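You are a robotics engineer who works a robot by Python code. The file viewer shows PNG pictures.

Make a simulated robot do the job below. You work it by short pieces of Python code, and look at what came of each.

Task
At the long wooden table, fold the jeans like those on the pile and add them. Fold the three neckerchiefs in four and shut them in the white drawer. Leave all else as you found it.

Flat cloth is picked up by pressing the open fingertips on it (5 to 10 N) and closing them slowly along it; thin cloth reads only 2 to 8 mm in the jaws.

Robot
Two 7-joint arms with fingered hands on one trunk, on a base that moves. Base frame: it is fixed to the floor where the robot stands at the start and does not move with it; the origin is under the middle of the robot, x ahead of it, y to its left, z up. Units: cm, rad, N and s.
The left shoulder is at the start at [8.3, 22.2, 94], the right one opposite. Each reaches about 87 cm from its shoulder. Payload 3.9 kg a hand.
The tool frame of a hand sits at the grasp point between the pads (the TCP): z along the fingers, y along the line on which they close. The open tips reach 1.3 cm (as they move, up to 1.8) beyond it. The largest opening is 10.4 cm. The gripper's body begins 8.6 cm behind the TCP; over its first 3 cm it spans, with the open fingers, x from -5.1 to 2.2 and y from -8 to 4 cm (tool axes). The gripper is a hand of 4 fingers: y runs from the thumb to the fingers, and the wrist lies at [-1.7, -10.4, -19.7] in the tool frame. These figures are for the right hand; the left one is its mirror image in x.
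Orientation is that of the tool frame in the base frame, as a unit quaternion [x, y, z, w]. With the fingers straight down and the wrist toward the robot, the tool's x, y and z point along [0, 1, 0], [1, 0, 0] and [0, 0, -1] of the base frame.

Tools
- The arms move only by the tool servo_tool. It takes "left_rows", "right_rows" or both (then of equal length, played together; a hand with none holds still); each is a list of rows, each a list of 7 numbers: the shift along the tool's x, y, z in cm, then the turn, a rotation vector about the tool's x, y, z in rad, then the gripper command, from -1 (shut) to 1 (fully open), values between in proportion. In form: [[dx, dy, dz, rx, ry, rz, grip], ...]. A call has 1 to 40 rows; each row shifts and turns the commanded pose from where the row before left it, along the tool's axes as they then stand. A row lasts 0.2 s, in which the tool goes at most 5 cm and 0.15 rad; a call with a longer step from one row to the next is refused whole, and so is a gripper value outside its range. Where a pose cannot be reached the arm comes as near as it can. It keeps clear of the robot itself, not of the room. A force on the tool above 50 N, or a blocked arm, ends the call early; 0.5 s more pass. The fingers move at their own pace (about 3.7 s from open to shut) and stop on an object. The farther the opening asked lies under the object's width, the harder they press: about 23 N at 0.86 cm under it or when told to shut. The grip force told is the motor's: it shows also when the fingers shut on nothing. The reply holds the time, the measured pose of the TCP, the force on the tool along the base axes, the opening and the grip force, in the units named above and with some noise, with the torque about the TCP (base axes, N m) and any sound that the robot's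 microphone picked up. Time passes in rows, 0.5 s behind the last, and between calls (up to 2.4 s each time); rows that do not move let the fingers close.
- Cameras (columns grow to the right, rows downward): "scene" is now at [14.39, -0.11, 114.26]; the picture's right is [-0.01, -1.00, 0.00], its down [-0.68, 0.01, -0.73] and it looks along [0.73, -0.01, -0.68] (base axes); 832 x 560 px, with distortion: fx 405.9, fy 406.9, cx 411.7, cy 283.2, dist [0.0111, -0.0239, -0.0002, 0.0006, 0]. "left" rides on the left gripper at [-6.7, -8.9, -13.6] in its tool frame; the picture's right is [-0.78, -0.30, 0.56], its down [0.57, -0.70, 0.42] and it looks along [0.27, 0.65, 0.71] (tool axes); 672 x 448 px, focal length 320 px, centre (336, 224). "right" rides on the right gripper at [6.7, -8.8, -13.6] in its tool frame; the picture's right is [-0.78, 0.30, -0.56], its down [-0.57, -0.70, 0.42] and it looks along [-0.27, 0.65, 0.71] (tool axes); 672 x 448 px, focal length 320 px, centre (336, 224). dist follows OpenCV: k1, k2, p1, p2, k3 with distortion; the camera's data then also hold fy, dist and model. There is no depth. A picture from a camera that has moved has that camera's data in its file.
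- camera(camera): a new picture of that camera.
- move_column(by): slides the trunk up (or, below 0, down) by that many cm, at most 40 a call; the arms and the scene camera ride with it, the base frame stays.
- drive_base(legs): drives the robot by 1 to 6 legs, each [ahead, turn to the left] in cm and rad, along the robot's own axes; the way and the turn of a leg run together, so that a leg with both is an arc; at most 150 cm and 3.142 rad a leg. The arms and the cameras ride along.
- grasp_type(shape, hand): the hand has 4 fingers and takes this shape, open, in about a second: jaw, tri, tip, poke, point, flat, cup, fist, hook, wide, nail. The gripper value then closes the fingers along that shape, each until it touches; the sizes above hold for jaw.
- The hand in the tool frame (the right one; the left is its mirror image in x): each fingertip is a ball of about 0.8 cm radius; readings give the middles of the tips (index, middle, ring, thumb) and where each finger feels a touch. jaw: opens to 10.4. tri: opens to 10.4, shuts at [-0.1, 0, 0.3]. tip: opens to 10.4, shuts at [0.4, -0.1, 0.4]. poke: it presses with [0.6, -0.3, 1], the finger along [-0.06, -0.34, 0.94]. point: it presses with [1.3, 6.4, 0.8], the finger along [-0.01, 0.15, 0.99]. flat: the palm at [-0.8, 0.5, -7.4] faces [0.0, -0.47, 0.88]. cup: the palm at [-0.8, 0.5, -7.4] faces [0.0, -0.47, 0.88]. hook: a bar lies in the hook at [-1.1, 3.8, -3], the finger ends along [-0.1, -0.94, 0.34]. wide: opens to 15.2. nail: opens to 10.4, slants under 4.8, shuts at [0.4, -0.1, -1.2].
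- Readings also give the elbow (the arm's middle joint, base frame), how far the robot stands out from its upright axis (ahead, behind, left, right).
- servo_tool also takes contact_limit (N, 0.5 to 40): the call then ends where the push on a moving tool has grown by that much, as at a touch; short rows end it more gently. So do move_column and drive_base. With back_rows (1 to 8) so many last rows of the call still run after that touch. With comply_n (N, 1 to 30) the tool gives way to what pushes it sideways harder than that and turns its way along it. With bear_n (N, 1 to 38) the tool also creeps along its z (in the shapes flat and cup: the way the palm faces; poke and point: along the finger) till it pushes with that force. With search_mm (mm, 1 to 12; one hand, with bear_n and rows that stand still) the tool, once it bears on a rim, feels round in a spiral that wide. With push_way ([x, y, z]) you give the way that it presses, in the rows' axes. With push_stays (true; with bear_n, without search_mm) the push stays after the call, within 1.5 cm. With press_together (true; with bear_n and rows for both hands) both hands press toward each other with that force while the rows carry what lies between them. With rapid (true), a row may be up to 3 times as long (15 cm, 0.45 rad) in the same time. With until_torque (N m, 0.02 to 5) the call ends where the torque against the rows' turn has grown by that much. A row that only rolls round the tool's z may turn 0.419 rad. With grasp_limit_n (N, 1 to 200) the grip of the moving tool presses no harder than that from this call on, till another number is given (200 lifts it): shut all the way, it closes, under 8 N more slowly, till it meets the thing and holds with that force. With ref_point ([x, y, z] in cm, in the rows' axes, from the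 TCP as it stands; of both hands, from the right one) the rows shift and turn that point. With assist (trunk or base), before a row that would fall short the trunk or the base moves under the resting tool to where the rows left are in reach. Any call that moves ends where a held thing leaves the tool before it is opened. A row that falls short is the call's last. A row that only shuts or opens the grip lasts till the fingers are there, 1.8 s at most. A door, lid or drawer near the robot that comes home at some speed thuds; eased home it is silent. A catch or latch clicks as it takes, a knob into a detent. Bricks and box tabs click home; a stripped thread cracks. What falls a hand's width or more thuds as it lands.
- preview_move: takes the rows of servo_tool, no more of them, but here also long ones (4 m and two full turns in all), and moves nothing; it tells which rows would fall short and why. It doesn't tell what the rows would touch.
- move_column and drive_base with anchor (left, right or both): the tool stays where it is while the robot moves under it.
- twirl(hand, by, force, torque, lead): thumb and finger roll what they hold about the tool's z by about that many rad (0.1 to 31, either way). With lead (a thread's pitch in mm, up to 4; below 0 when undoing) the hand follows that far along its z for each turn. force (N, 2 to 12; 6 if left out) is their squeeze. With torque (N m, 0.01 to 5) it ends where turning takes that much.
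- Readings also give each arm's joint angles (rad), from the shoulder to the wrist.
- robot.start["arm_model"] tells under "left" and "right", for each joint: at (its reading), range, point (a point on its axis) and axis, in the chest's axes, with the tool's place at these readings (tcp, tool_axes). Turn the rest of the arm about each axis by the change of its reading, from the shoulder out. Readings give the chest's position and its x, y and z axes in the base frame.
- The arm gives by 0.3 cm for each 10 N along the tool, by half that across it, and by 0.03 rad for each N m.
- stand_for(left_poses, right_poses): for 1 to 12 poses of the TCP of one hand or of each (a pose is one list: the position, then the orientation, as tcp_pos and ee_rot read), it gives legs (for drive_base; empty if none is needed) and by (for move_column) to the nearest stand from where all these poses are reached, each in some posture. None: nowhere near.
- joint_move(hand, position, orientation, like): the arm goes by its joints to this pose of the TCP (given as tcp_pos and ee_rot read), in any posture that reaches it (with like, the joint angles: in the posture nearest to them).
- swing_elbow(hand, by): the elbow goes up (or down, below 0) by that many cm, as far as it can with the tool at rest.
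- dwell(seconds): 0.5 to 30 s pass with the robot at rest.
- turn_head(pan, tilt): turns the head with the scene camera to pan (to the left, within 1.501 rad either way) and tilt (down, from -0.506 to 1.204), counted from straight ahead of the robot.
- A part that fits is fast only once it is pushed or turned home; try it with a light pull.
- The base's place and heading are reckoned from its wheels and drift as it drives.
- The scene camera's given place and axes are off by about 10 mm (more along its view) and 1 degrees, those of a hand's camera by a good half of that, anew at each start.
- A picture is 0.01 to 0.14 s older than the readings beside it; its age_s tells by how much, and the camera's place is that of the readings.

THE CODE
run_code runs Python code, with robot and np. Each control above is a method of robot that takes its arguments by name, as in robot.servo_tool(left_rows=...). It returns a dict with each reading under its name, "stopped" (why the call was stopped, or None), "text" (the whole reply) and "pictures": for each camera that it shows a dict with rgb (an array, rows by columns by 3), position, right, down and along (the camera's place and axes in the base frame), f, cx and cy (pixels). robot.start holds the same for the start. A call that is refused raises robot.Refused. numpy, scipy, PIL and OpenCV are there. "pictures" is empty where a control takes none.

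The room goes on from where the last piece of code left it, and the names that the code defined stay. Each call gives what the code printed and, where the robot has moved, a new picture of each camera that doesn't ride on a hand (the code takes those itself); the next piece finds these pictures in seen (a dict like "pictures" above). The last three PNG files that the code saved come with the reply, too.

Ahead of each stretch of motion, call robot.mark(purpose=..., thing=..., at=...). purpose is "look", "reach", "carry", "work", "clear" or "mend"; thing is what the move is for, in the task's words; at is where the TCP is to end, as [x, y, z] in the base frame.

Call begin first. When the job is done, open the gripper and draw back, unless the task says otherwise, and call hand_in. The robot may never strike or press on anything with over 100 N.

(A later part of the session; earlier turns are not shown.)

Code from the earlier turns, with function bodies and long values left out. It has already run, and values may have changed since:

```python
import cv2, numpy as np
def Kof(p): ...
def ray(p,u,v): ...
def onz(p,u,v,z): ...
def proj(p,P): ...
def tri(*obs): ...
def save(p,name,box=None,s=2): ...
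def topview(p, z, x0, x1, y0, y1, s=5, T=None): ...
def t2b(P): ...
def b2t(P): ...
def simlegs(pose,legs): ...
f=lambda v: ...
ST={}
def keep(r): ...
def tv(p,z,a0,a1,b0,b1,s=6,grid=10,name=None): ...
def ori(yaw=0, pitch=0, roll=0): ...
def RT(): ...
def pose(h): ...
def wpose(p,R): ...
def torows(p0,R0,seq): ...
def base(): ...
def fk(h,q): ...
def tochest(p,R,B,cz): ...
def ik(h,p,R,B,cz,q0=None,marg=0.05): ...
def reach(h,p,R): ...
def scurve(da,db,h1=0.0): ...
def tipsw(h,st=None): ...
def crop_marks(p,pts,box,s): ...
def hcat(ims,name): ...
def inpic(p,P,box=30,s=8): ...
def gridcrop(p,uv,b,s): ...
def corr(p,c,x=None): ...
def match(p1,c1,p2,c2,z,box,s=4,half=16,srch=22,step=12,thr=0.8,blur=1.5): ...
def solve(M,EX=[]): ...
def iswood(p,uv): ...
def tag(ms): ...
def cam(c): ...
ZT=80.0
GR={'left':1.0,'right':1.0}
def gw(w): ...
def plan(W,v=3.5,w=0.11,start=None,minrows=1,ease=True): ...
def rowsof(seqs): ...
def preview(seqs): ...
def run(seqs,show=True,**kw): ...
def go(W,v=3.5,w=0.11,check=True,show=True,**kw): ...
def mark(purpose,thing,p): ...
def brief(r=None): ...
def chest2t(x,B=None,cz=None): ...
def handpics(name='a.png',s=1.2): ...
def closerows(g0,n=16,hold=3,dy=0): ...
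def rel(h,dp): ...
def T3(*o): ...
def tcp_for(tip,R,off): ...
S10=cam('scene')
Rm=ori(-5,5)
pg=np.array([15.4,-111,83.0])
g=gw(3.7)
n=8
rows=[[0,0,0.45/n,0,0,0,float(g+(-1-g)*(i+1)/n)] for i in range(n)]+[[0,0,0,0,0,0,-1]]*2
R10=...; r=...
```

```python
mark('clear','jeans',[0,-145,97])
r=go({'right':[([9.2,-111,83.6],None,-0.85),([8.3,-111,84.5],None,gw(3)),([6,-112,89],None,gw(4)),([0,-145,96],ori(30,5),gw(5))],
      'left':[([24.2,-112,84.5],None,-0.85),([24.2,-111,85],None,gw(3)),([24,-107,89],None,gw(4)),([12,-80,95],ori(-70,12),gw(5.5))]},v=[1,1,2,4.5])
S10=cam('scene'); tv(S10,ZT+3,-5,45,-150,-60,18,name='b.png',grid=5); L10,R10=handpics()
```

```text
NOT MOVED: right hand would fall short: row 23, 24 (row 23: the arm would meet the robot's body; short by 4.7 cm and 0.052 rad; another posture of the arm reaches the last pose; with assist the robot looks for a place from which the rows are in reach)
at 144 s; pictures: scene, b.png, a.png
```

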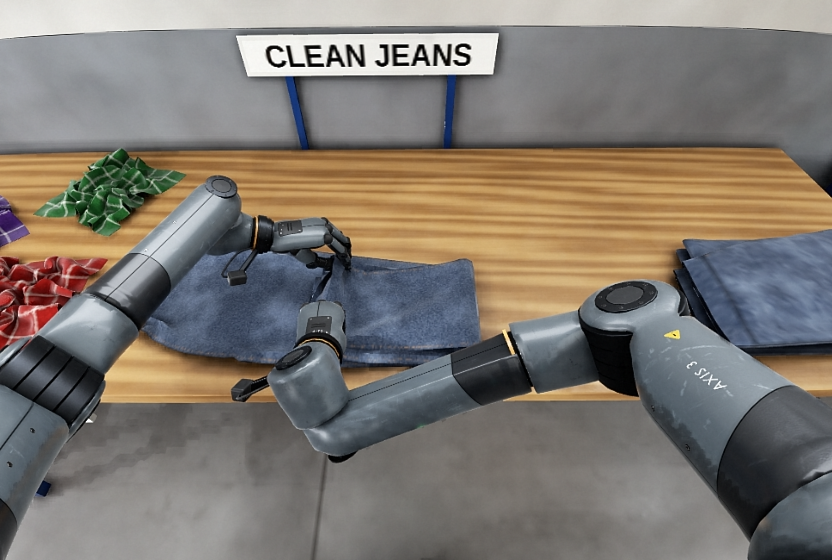

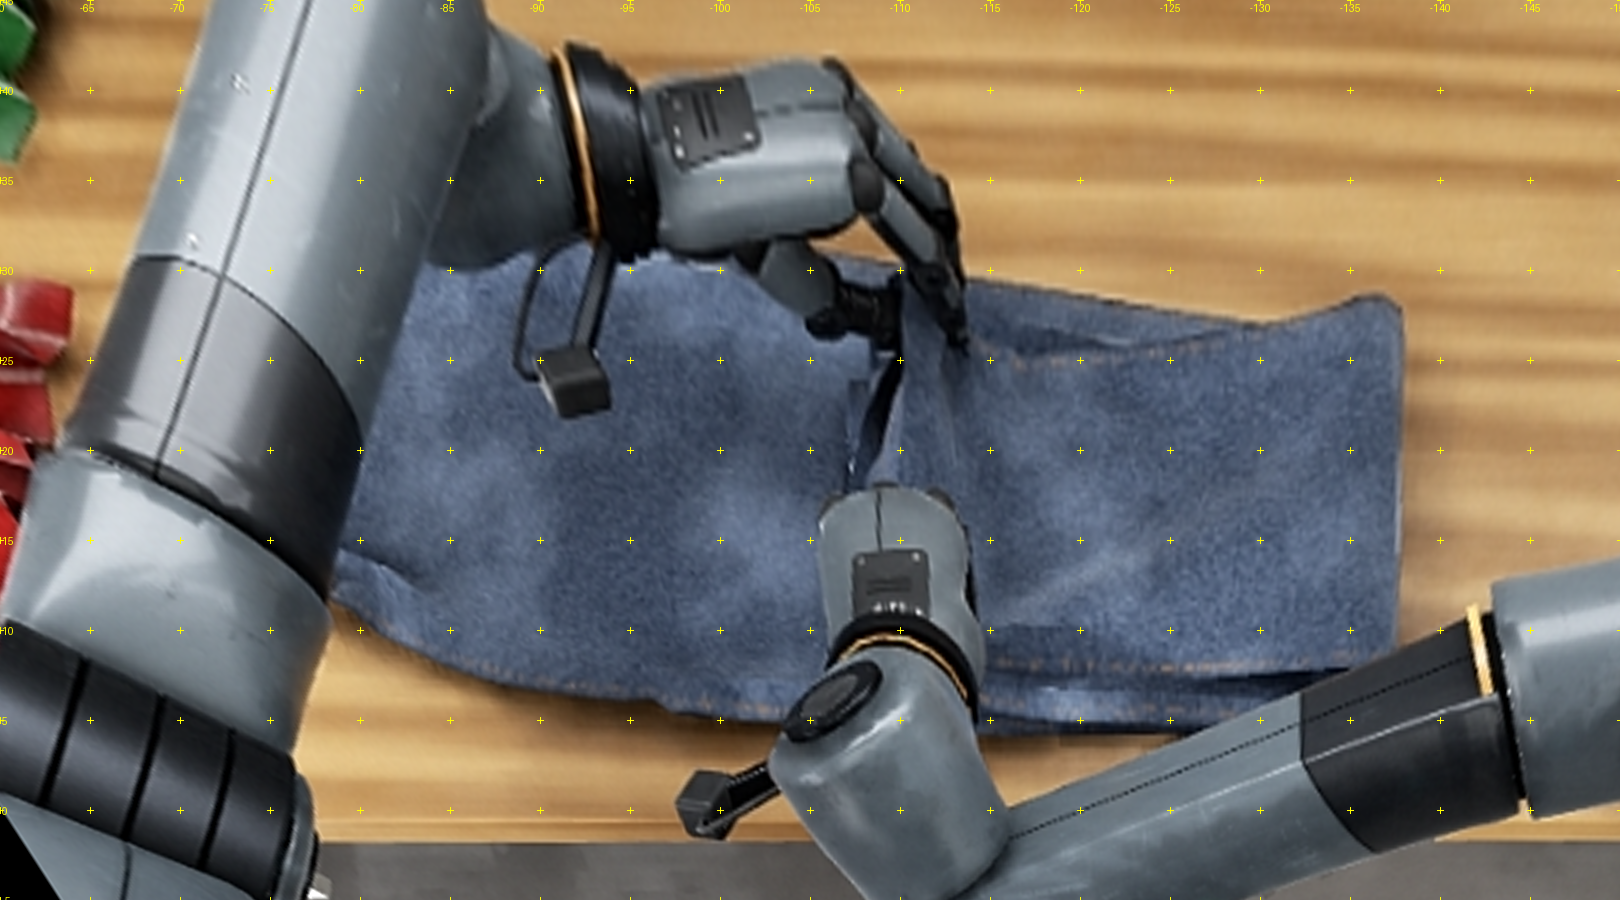

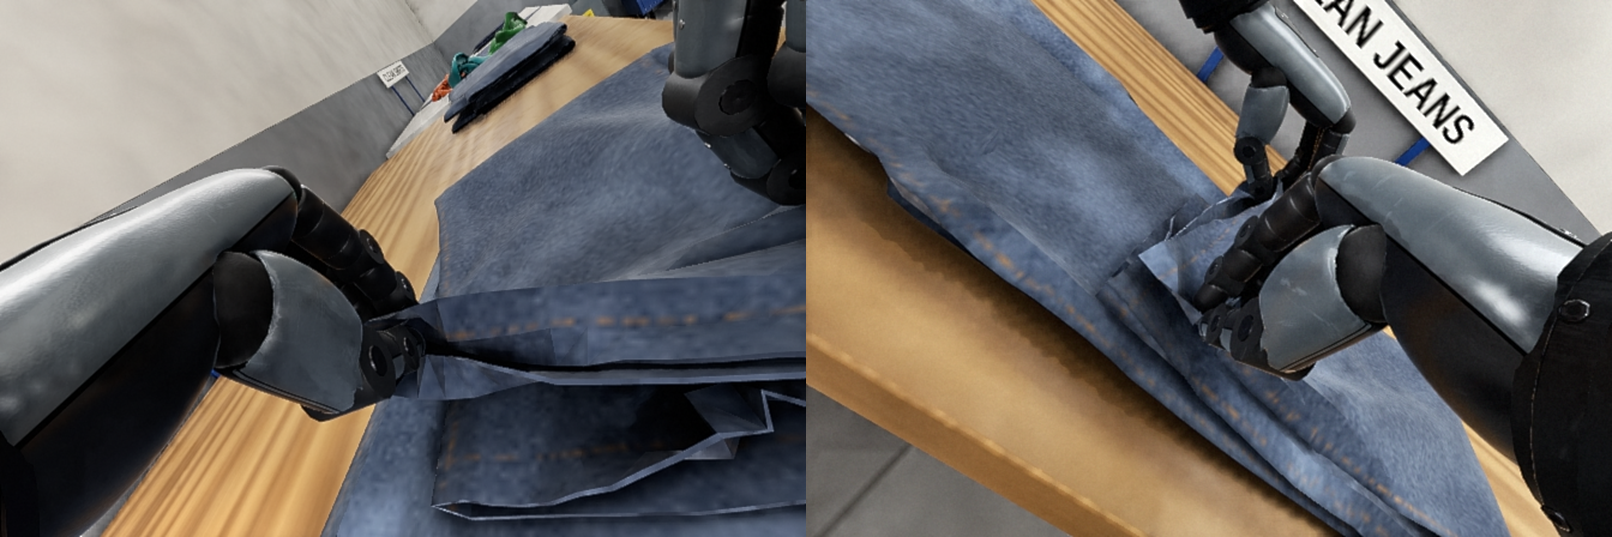

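```python
mark('clear','jeans',[16,-152,95])
r=go({'right':[([9.2,-111,83.6],None,-0.85),([8.3,-111,84.5],None,gw(3)),([7,-112,89],None,gw(4)),([16,-152,95],ori(30,0),gw(5))],
      'left':[([24.2,-112,84.5],None,-0.85),([24.2,-111,85],None,gw(3)),([24,-107,89],None,gw(4)),([12,-80,95],ori(-70,12),gw(5.5))]},v=[1,1,2,4.5])
S10=cam('scene'); tv(S10,ZT+3,-5,45,-150,-60,18,name='b.png',grid=5); L10,R10=handpics()
```

```text
t 150.7 stopped None base [ -42.11 -125.35    0.02] cz 121.4
  left [ 12.05 -80.04  95.09] F [ 0.1  0.1 -0.2] w 5.38 gf 0.0 elb [-25. -76. 116.] q [ 0.48  1.31 -0.36  1.27  2.18 -1.39 -1.37]
  right [  16.09 -151.88   94.77] F [ 0.3  0.1 -0.1] w 4.85 gf 0.0 elb [ -21. -173.  128.] q [ 1.32  1.58 -1.65  2.05  1.33 -0.49  0.4 ]
  > left joints allow a turn about the tool's z of: [1.92, -1.047]
  > right joints allow a turn about the tool's z of: [2.618, 0.0]
at 151 s; pictures: scene, b.png, a.png
```

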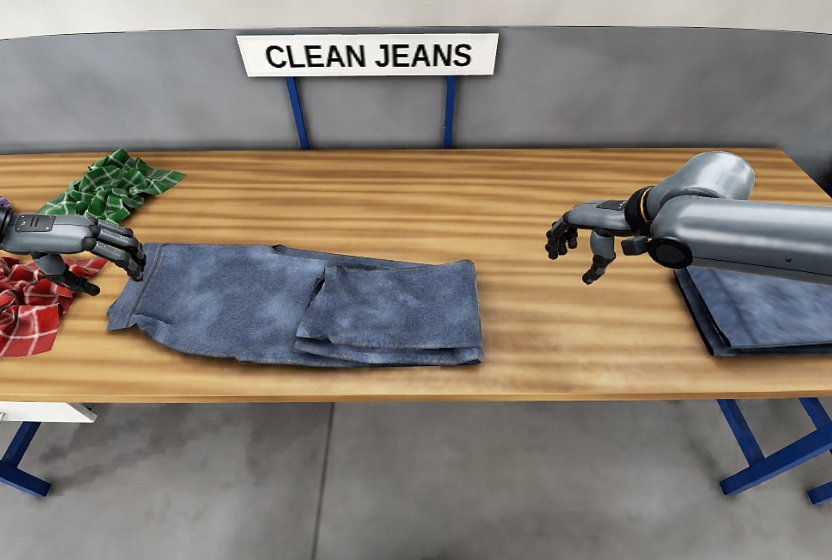

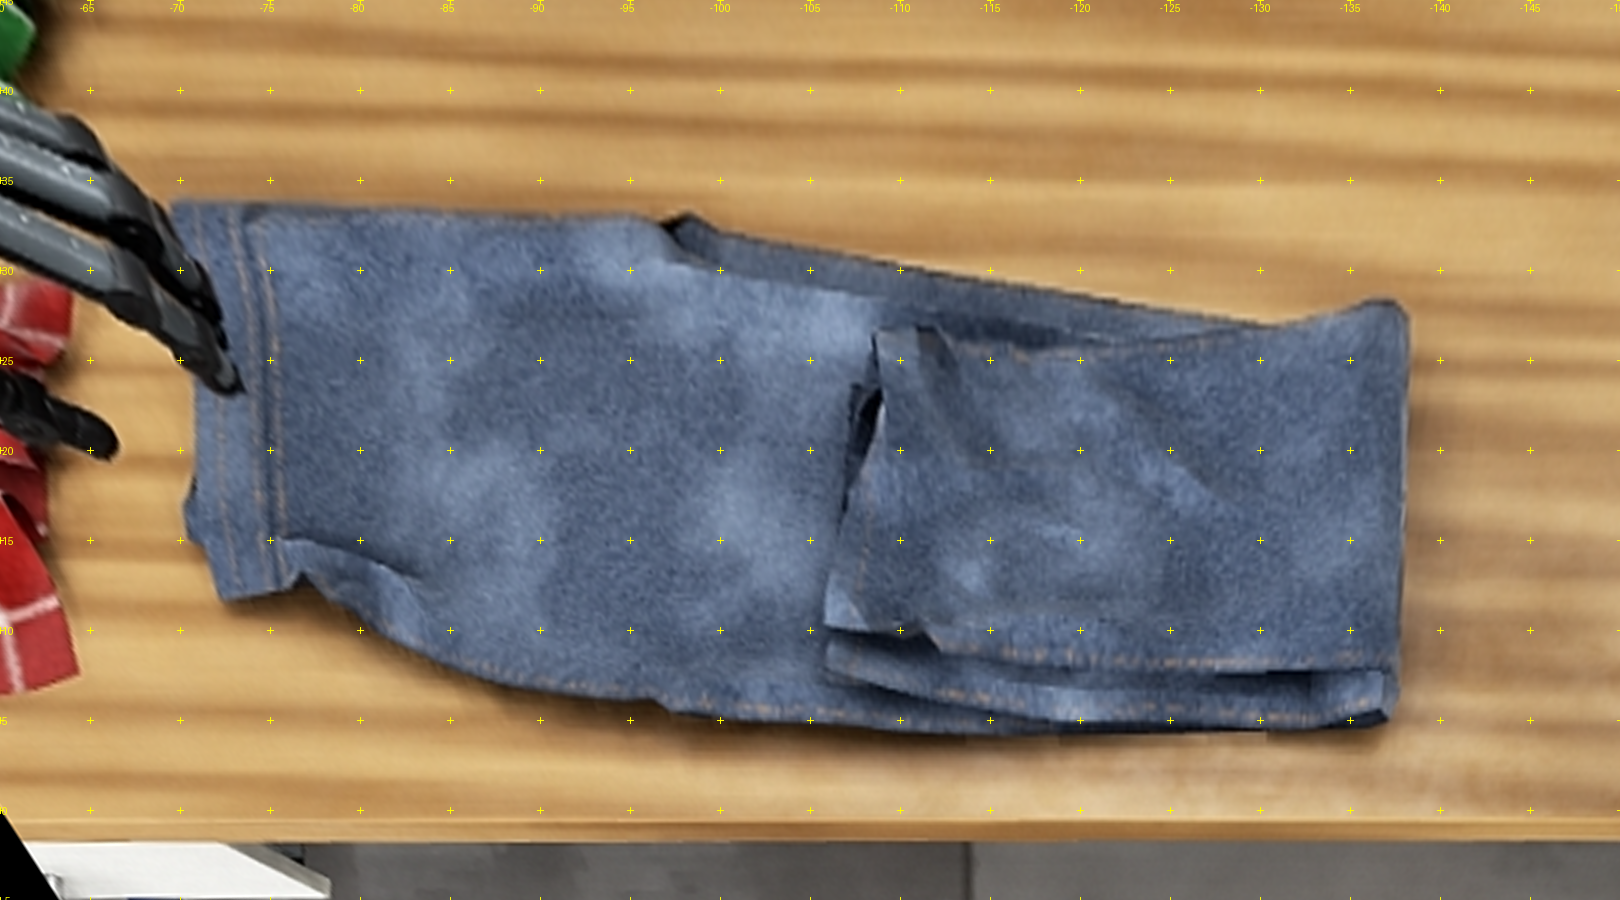

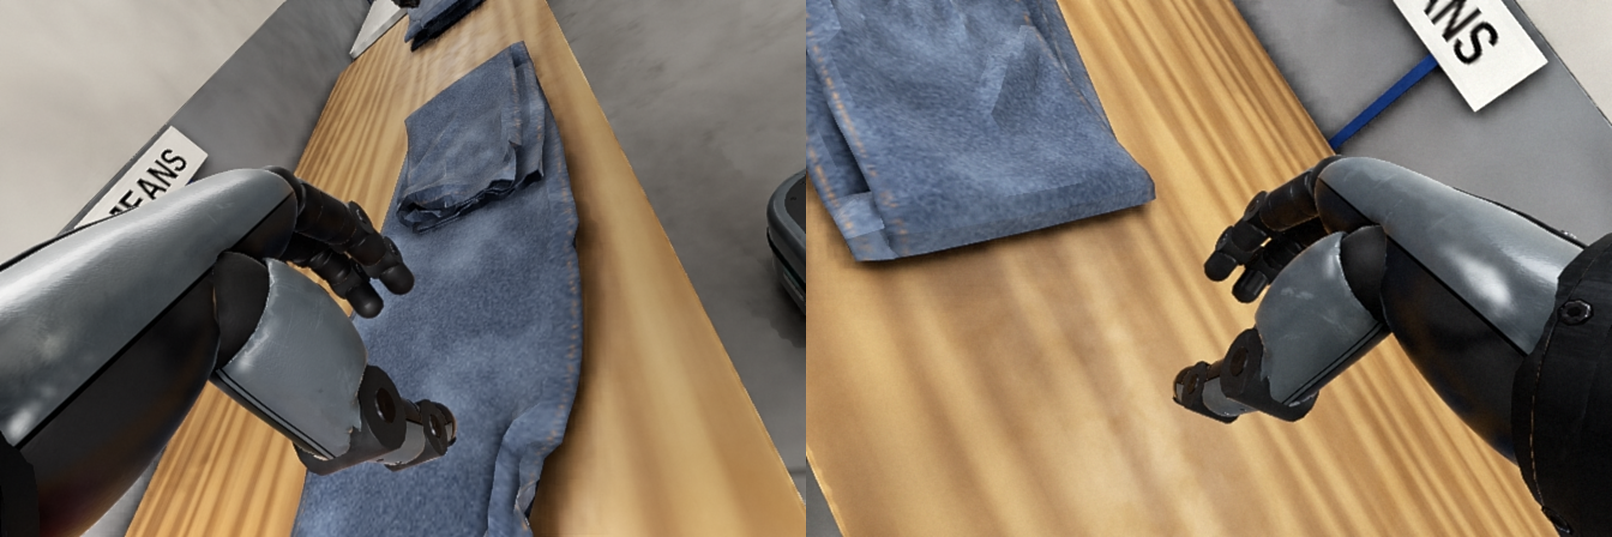

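```python
mark('reach','jeans',[22,-75.2,82])
r=keep(robot.drive_base(legs=[[17,0]])); brief()
Rw=ori(-91,1)
W={'left':[([22.5,-75.3,89],Rw,gw(5.2))]}
W2={'left':W['left']+[([22,-77.5,81.5],),([21.3,-104,104],ori(-91,-12)),([20.5,-130,86],ori(-91,-35))]}
print(preview(plan(W2)))
r=go(W)
S10=cam('scene'); L10=cam('left'); hcat([tv(L10,81.5,5,42,-90,-62,25,grid=5),tv(S10,81.5,5,42,-90,-62,25,grid=5)],'b.png'); save(L10,'a.png',s=2)
```

```text
t 152.8 stopped None base [ -25.95 -124.94    0.02] cz 121.36
  left [ 28.53 -79.83  95.14] F [0.1 0.4 0.4] w 5.38 gf 0.1 elb [ -8. -76. 116.] q [ 0.48  1.31 -0.36  1.27  2.18 -1.39 -1.37]
  right [  32.43 -151.62   94.84] F [ 0.5 -0.  -0.3] w 4.85 gf 0.1 elb [  -5. -173.  128.] q [ 1.32  1.58 -1.65  2.05  1.32 -0.49  0.4 ]
every row is in reach
t 154.2 stopped None base [ -25.96 -124.93    0.02] cz 121.37
  left [ 22.55 -75.31  88.99] F [ 0.1 -0.   0.2] w 5.28 gf 0.1 elb [ -8. -76. 115.] q [ 0.47  1.29 -0.45  1.22  2.01 -1.6  -1.71]
  right [  32.53 -151.63   94.77] F [ 0.1  0.1 -0.4] w 4.85 gf 0.1 elb [  -5. -173.  128.] q [ 1.32  1.58 -1.65  2.05  1.32 -0.49  0.4 ]
  > left joints allow a turn about the tool's z of: [1.571, -1.222]
at 154 s; pictures: scene, b.png, a.png
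```

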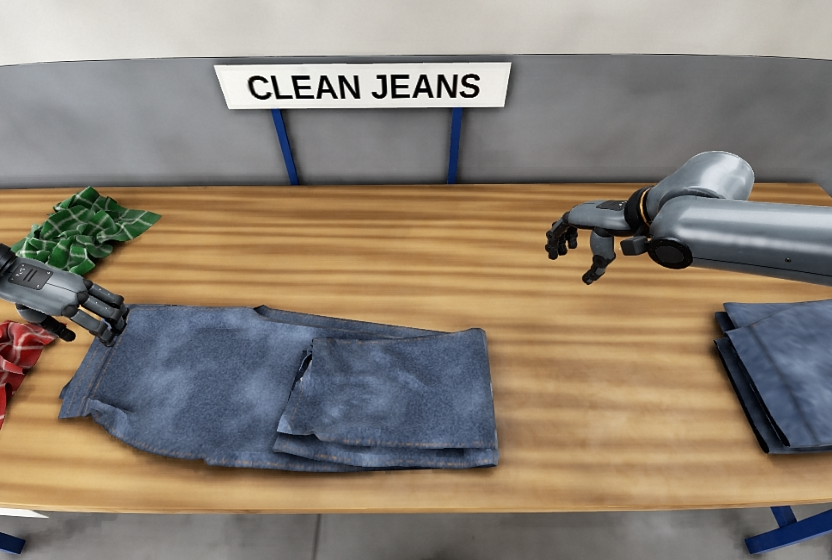

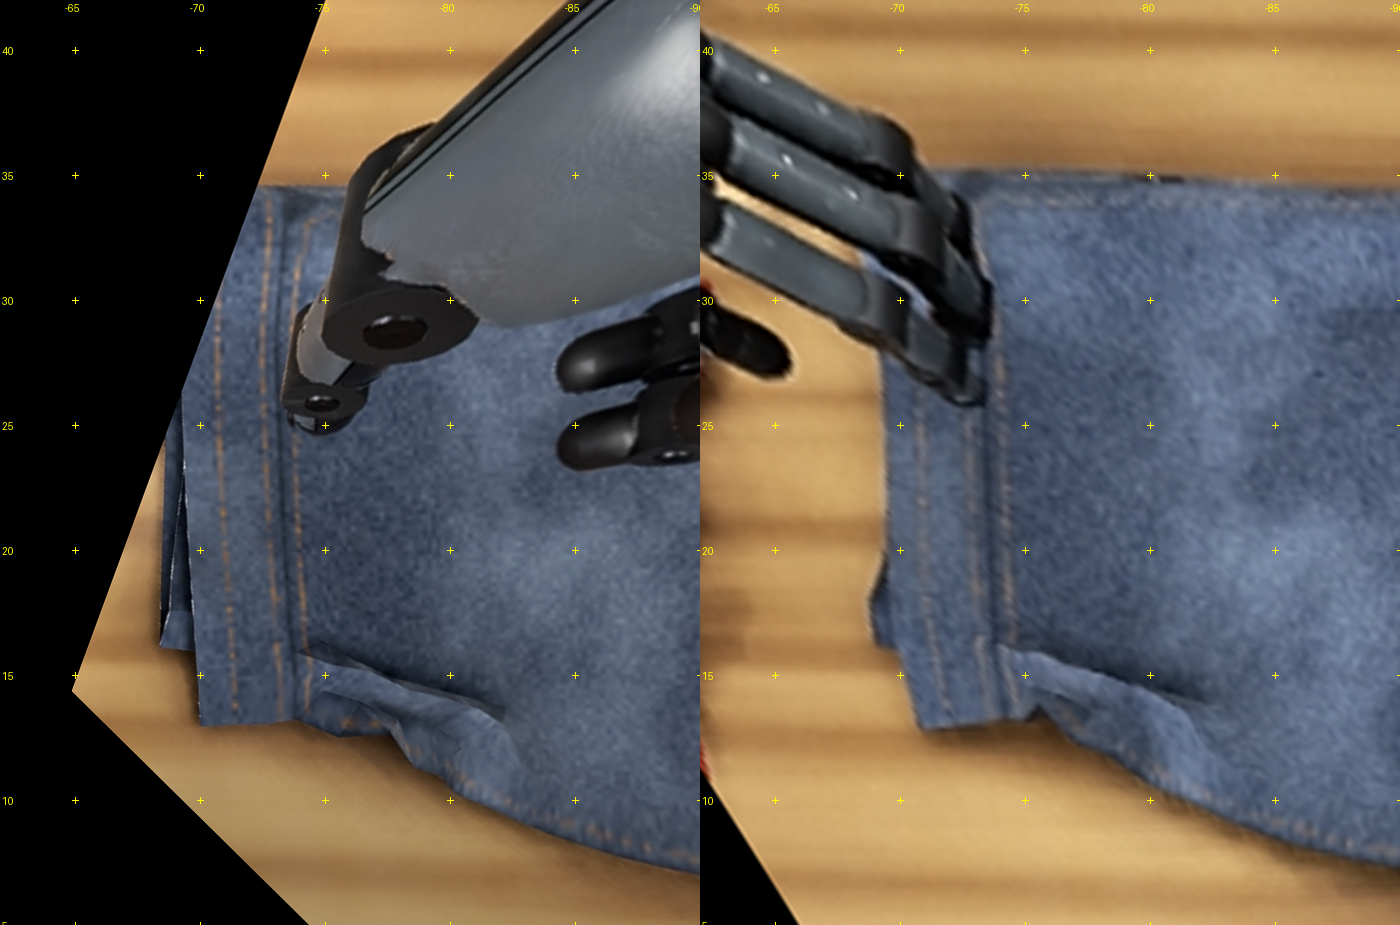

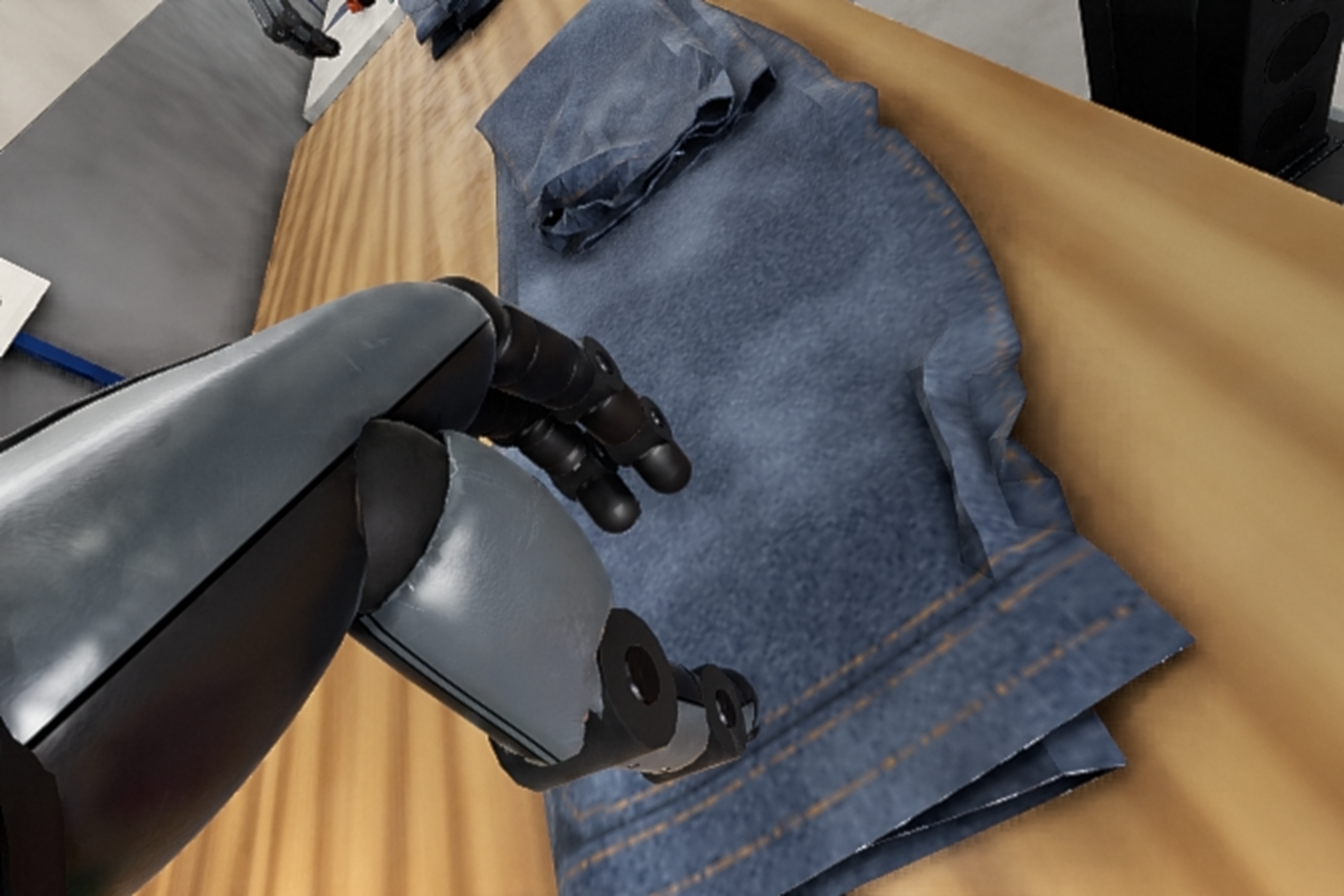

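```python
def pinch(hs,f=8,dy=0.0,n=13,settle=7):
    kw={}
    for h in hs:
        g=GR[h]; d=dy[h] if isinstance(dy,dict) else dy
        kw[h+'_rows']=[[0,0,0,0,0,0,g]]*settle+[[0,(d if abs(d)>0.05 else 0.05)/n,0,0,0,0,float(g+(-1-g)*(i+1)/n)] for i in range(n)]+[[0,0,0,0,0,0,-1]]*3
    r=keep(robot.servo_tool(bear_n=f,**kw))
    for h in hs: GR[h]=-1
    brief(); return r
r=go({'left':[([22.3,-74.4,82.2],Rw)]},v=2.2)
r=pinch(['left'],f=9,dy=2.0); print(b2t(tipsw('left')))
L10=cam('left'); save(L10,'a.png',s=1.5)
if ST['left_gripper_width']>0.4 and not r['stopped']:
    mark('work','jeans',[20.5,-129,86])
    r=go({'left':[([22.2,-77.5,85.5],),([22,-81.5,91],ori(-91,-2))]},v=1.8)
    L10=cam('left'); save(L10,'b.png',s=1.5)
```

```text
t 155.6 stopped None base [ -25.96 -124.93    0.02] cz 121.37
  left [ 22.32 -74.36  82.19] F [ 0.1 -0.   0.5] w 5.28 gf 0.1 elb [ -7. -78. 112.] q [ 0.48  1.15 -0.49  1.04  1.92 -1.56 -1.84]
  right [  32.51 -151.64   94.77] F [ 0.1  0.1 -0.4] w 4.85 gf 0.0 elb [  -5. -173.  128.] q [ 1.32  1.58 -1.65  2.05  1.32 -0.49  0.4 ]
  > left joints allow a turn about the tool's z of: [1.396, -1.222]
t 160.5 stopped None base [ -25.96 -124.93    0.02] cz 121.39
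  left [ 22.38 -76.27  81.41] F [-0.   3.2  9.3] w 1.3 gf 22.7 elb [ -7. -77. 111.] q [ 0.44  1.15 -0.48  1.12  1.92 -1.52 -1.8 ]
  right [  32.44 -151.68   94.84] F [ 0.3  0.1 -0.4] w 4.85 gf 0.1 elb [  -5. -173.  128.] q [ 1.32  1.58 -1.65  2.05  1.32 -0.49  0.4 ]
  > left_mean force: [-1.29, 3.17, 9.26]
  > right_mean force: [0.19, 0.14, -0.38]
  > left joints allow a turn about the tool's z of: [1.571, -1.222]
[[ 21.54 -77.46  81.08]
 [ 23.44 -77.68  81.19]
 [ 25.38 -77.4   81.4 ]
 [ 22.32 -75.29  81.18]]
t 162.6 stopped None base [ -25.96 -124.93    0.02] cz 121.37
  left [ 22.02 -81.57  90.48] F [ 0.1  0.2 -1.7] w 0.97 gf 23.1 elb [-11. -75. 116.] q [ 0.35  1.35 -0.38  1.55  1.99 -1.47 -1.49]
  right [  32.54 -151.62   94.77] F [ 0.3  0.4 -0.5] w 4.85 gf 0.1 elb [  -5. -173.  128.] q [ 1.32  1.58 -1.65  2.05  1.32 -0.49  0.4 ]
  > left joints allow a turn about the tool's z of: [1.92, -1.047]
at 163 s; pictures: scene, a.png, b.png
```

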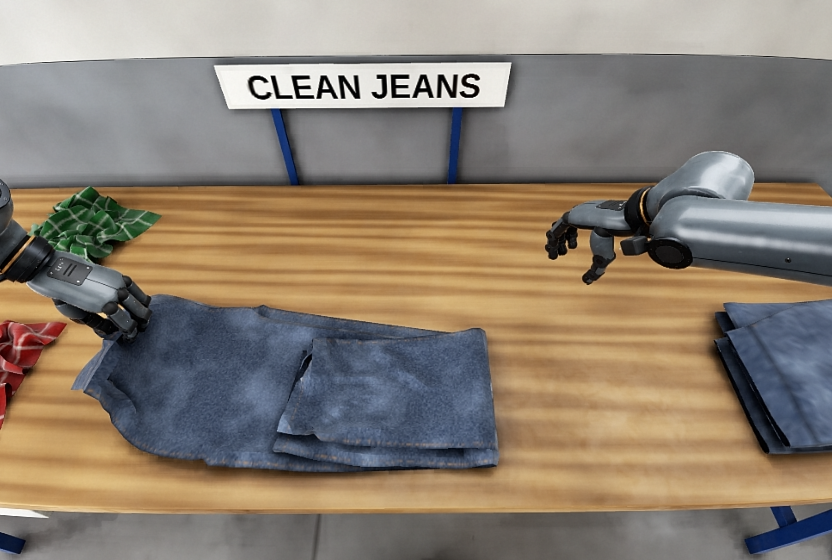

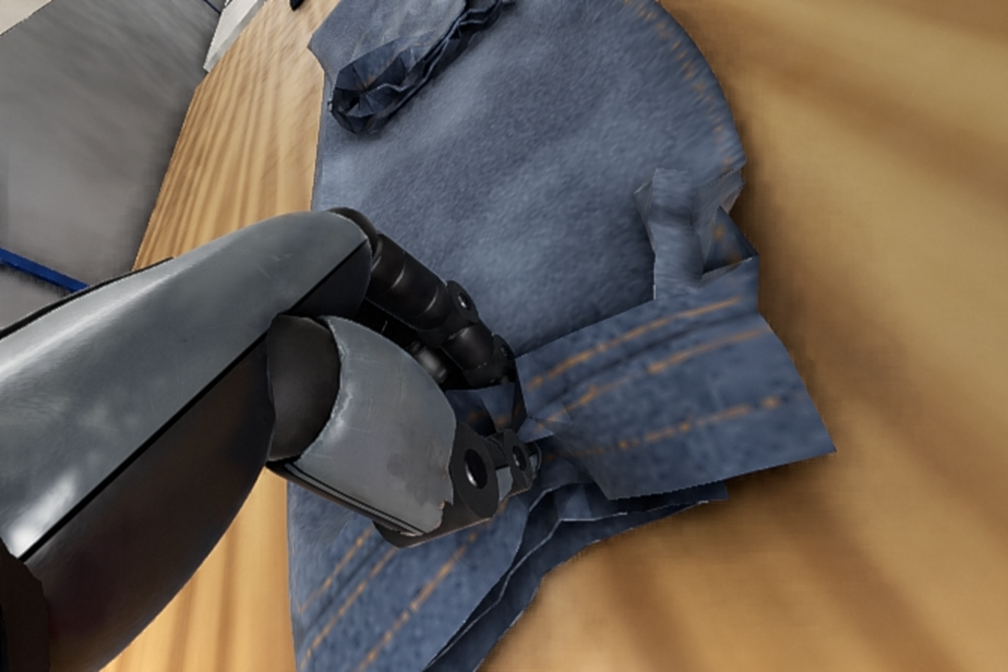

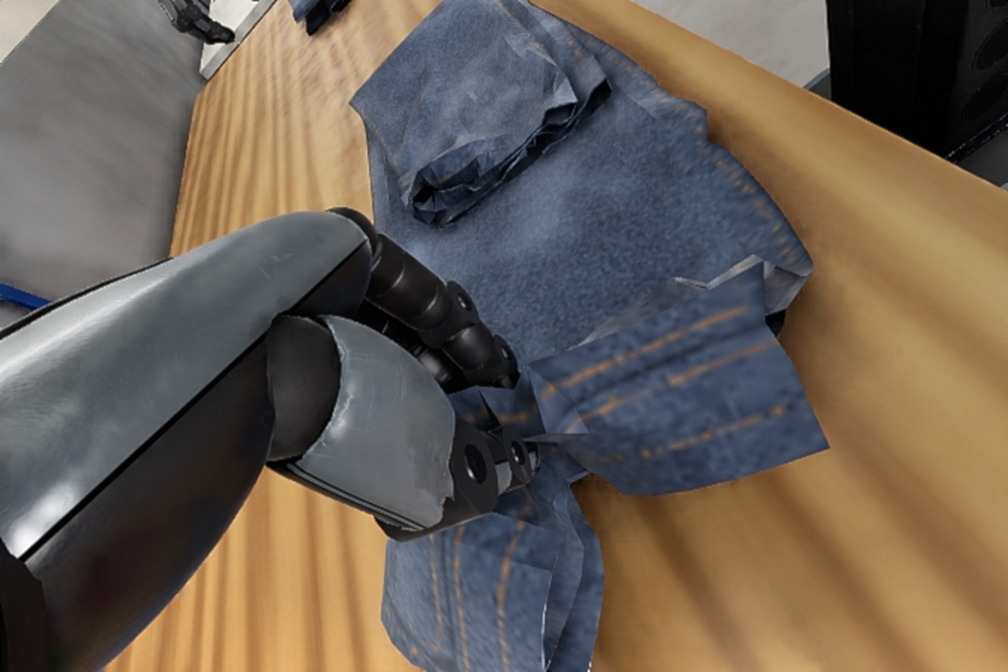

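```python
r=go({'left':[([21.7,-90,99],ori(-91,-7)),([21.3,-103,103],ori(-91,-16))]},v=2.5)
L10=cam('left'); save(L10,'b.png',s=1.5); S10=cam('scene'); save(S10,'a.png',box=(60,180,520,500),s=3)
```

```text
t 165.8 stopped None base [ -25.96 -124.93    0.02] cz 121.4
  left [  21.32 -102.99  102.98] F [ 0.3  0.5 -2. ] w 0.9 gf 22.8 elb [ -4. -77. 119.] q [ 0.76  1.28 -0.54  2.14  1.78 -1.51 -0.64]
  right [  32.53 -151.64   94.76] F [0.4 0.1 0. ] w 4.85 gf 0.0 elb [  -5. -173.  128.] q [ 1.32  1.58 -1.65  2.05  1.32 -0.49  0.4 ]
  > left joints allow a turn about the tool's z of: [2.793, -3.142]
at 166 s; pictures: scene, b.png, a.png
```

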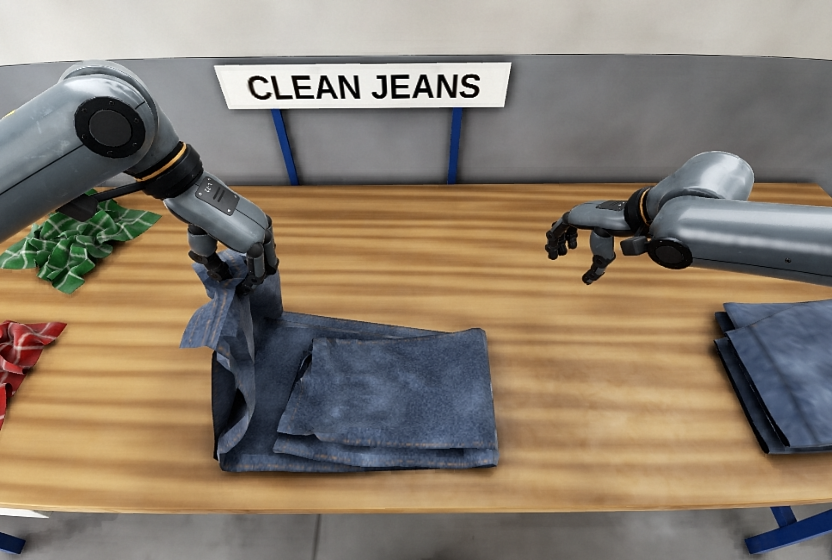

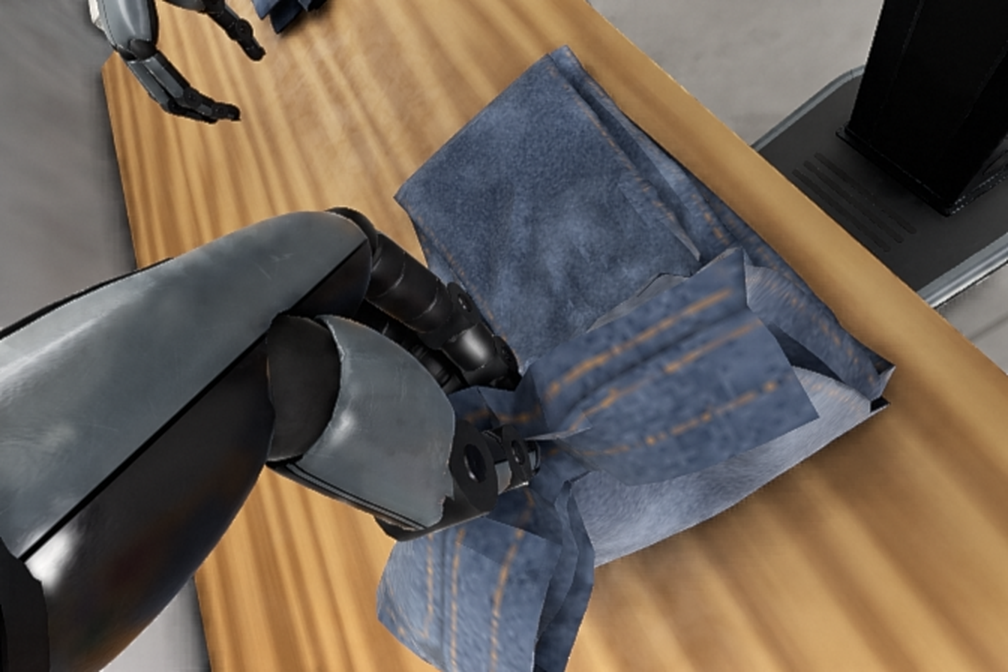

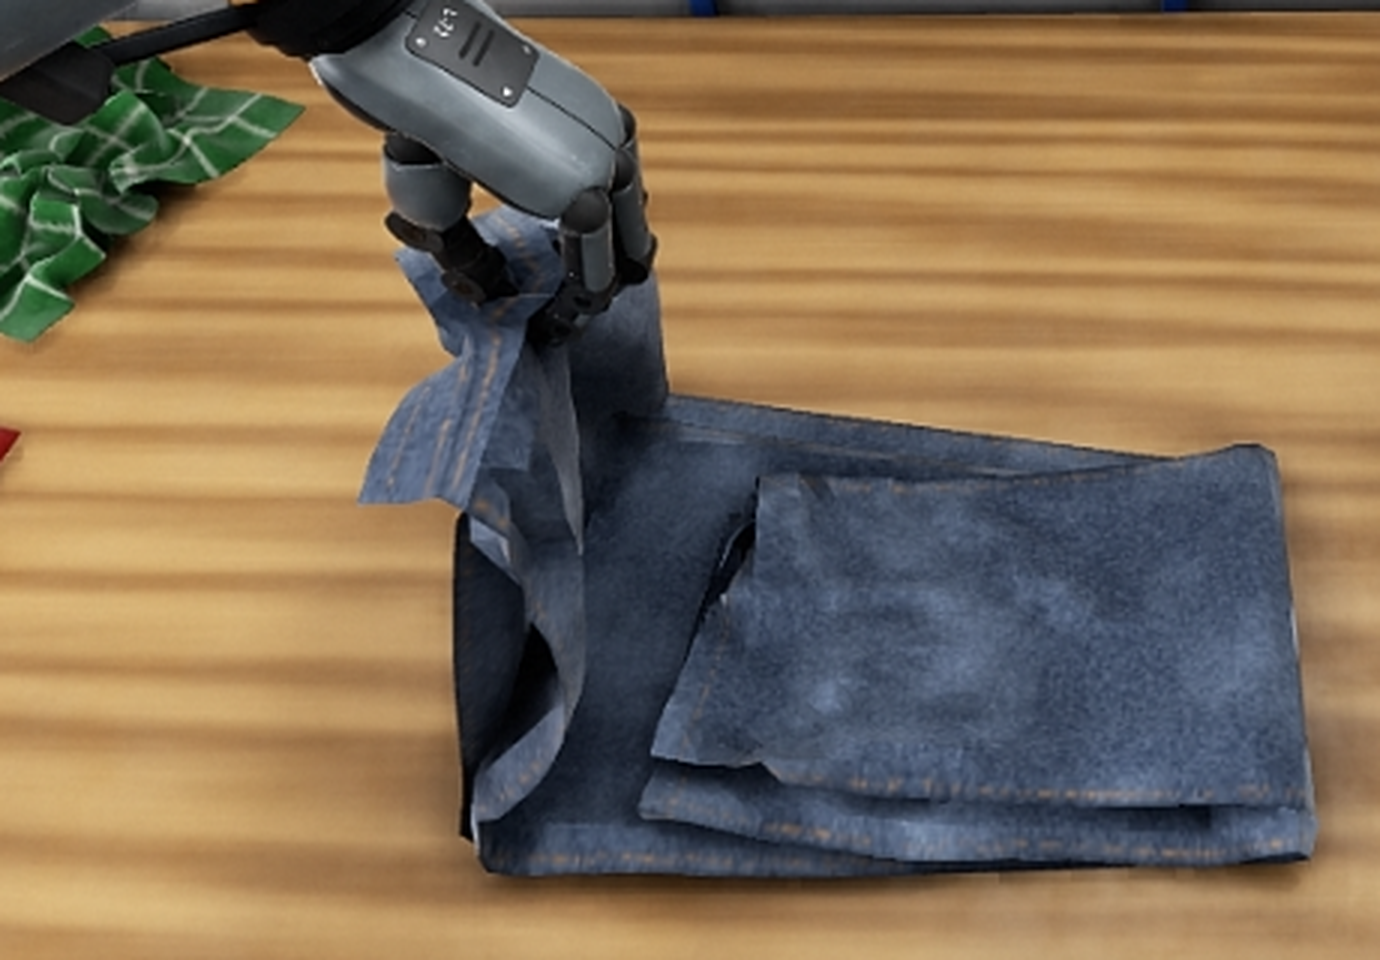

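```python
r=go({'left':[([20.9,-116,99],ori(-91,-28)),([20.5,-128.5,88.5],ori(-91,-42))],'right':[([27,-157,96],ori(55,3)),([20,-160,95],ori(80,8))]},v=2.3)
L10,R10=handpics(); S10=cam('scene'); tv(S10,ZT+3,-5,45,-150,-90,20,name='b.png',grid=5)
```

```text
t 170.0 stopped None base [ -25.96 -124.93    0.02] cz 121.4
  left [  20.54 -128.47   88.49] F [-0.1  0.9 -1.2] w 0.88 gf 22.6 elb [  10. -101.  112.] q [ 1.16  0.34 -1.28  1.65  1.18 -1.64 -0.11]
  right [  19.94 -159.98   95.03] F [ 0.2  0.  -0.4] w 4.85 gf 0.1 elb [ -12. -174.  130.] q [ 1.13  1.82 -1.44  1.86  2.63 -0.99 -1.55]
  > left joints allow a turn about the tool's z of: [1.222, -2.094]
  > right joints allow a turn about the tool's z of: [0.698, -2.269]
at 170 s; pictures: scene, a.png, b.png
```

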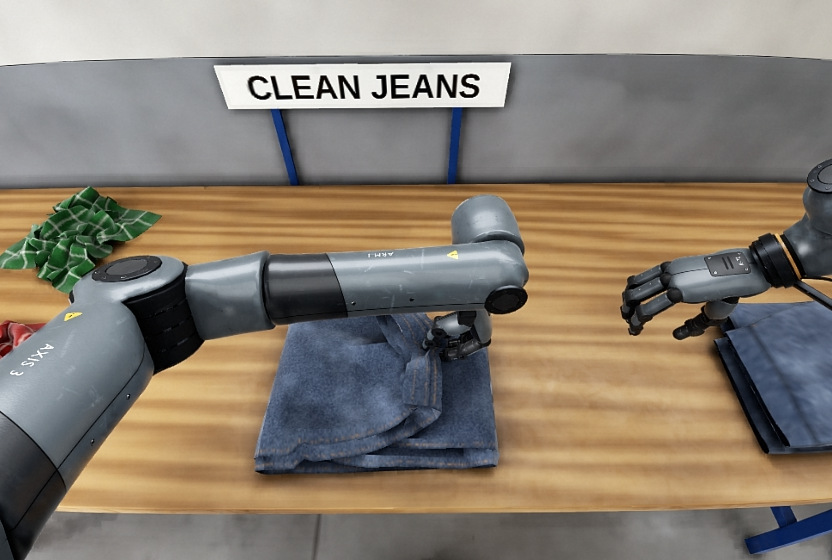

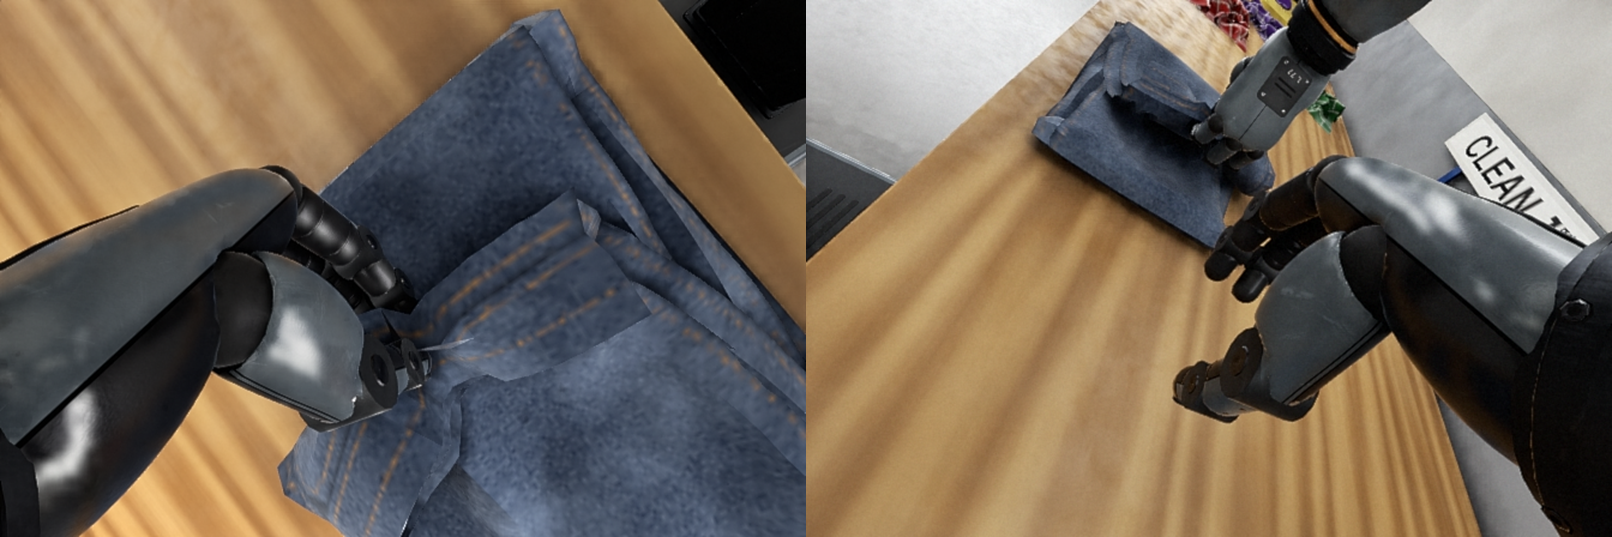

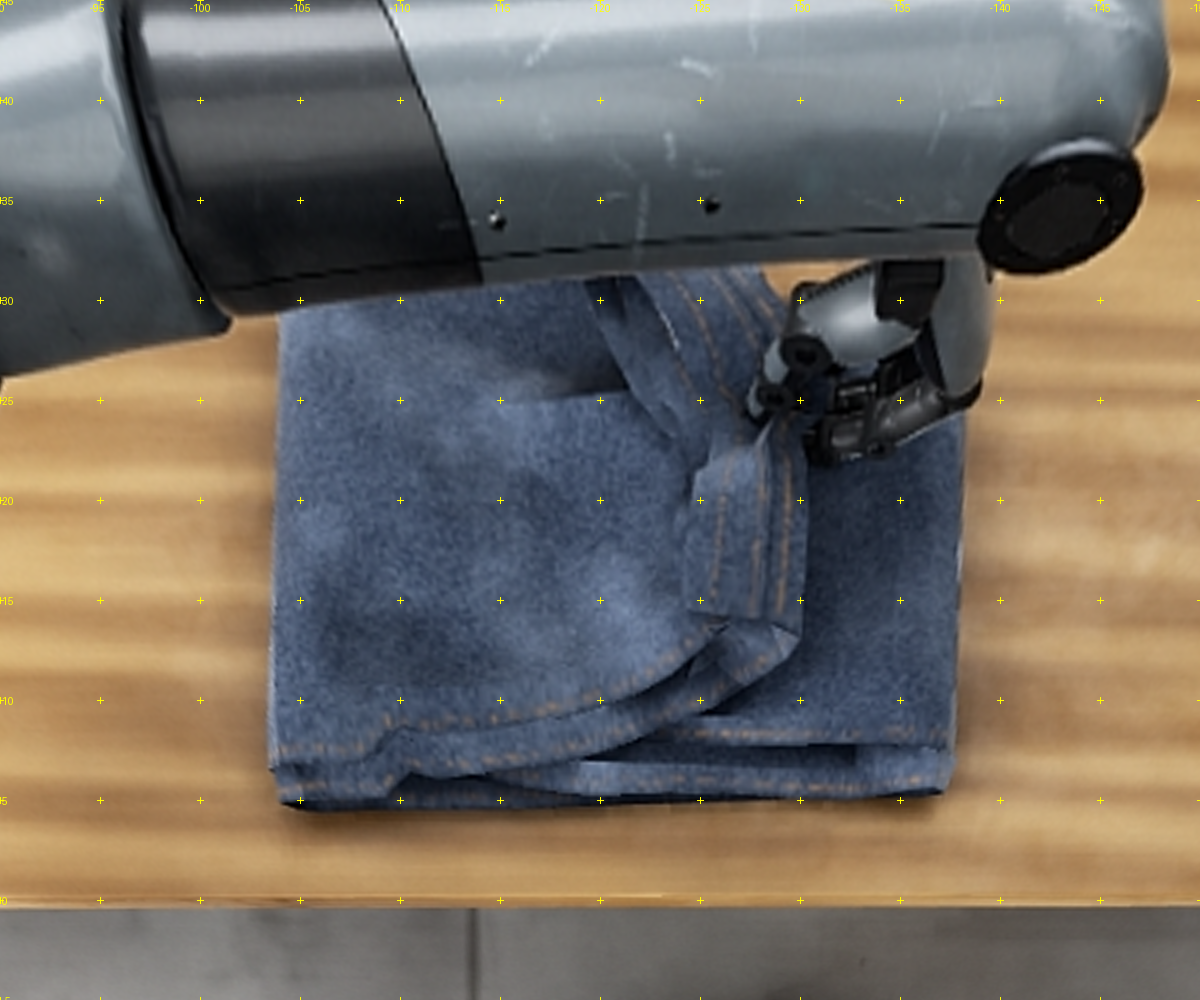

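```python
def thumb(w): return np.array([0,-(w/2+0.85),0.27])
def fing(w): return np.array([0,(w/2+0.78),0.38])
mark('work','jeans',[20.5,-142,89])
R1,R2,R3=ori(-91,-30),ori(-91,0),ori(-91,25)
W={'left':[([20.5,-129.3,85.8],R1,-1),(tcp_for([20.5,-126.6,85.2],R2,thumb(4)),R2,gw(4)),(tcp_for([20.8,-126.3,84.4],R3,thumb(8)),R3,gw(8)),(tcp_for([20.8,-133,84.4],R3,thumb(8)),),(tcp_for([20.8,-138.5,85.3],R3,thumb(8)),),(tcp_for([20.8,-140,89],R3,thumb(8)),)]}
r=go(W,v=[1.5,1.2,1.2,1.3,1.3,2],w=0.08)
L10,R10=handpics(); S10=cam('scene'); tv(S10,ZT+3,-5,45,-150,-90,20,name='b.png',grid=5)
```

```text
t 176.7 stopped None base [ -25.96 -124.93    0.02] cz 121.31
  left [  20.74 -144.33   91.37] F [-0.4 -0.1 -0.3] w 7.72 gf 0.0 elb [  4. -97. 103.] q [ 0.78  0.38 -1.    1.74  1.33 -0.75 -0.52]
  right [  19.96 -160.03   95.  ] F [ 0.3 -0.1 -0.2] w 4.85 gf 0.1 elb [ -12. -174.  129.] q [ 1.13  1.82 -1.44  1.86  2.63 -0.99 -1.55]
  > left joints allow a turn about the tool's z of: [2.793, -1.396]
at 177 s; pictures: scene, a.png, b.png
```

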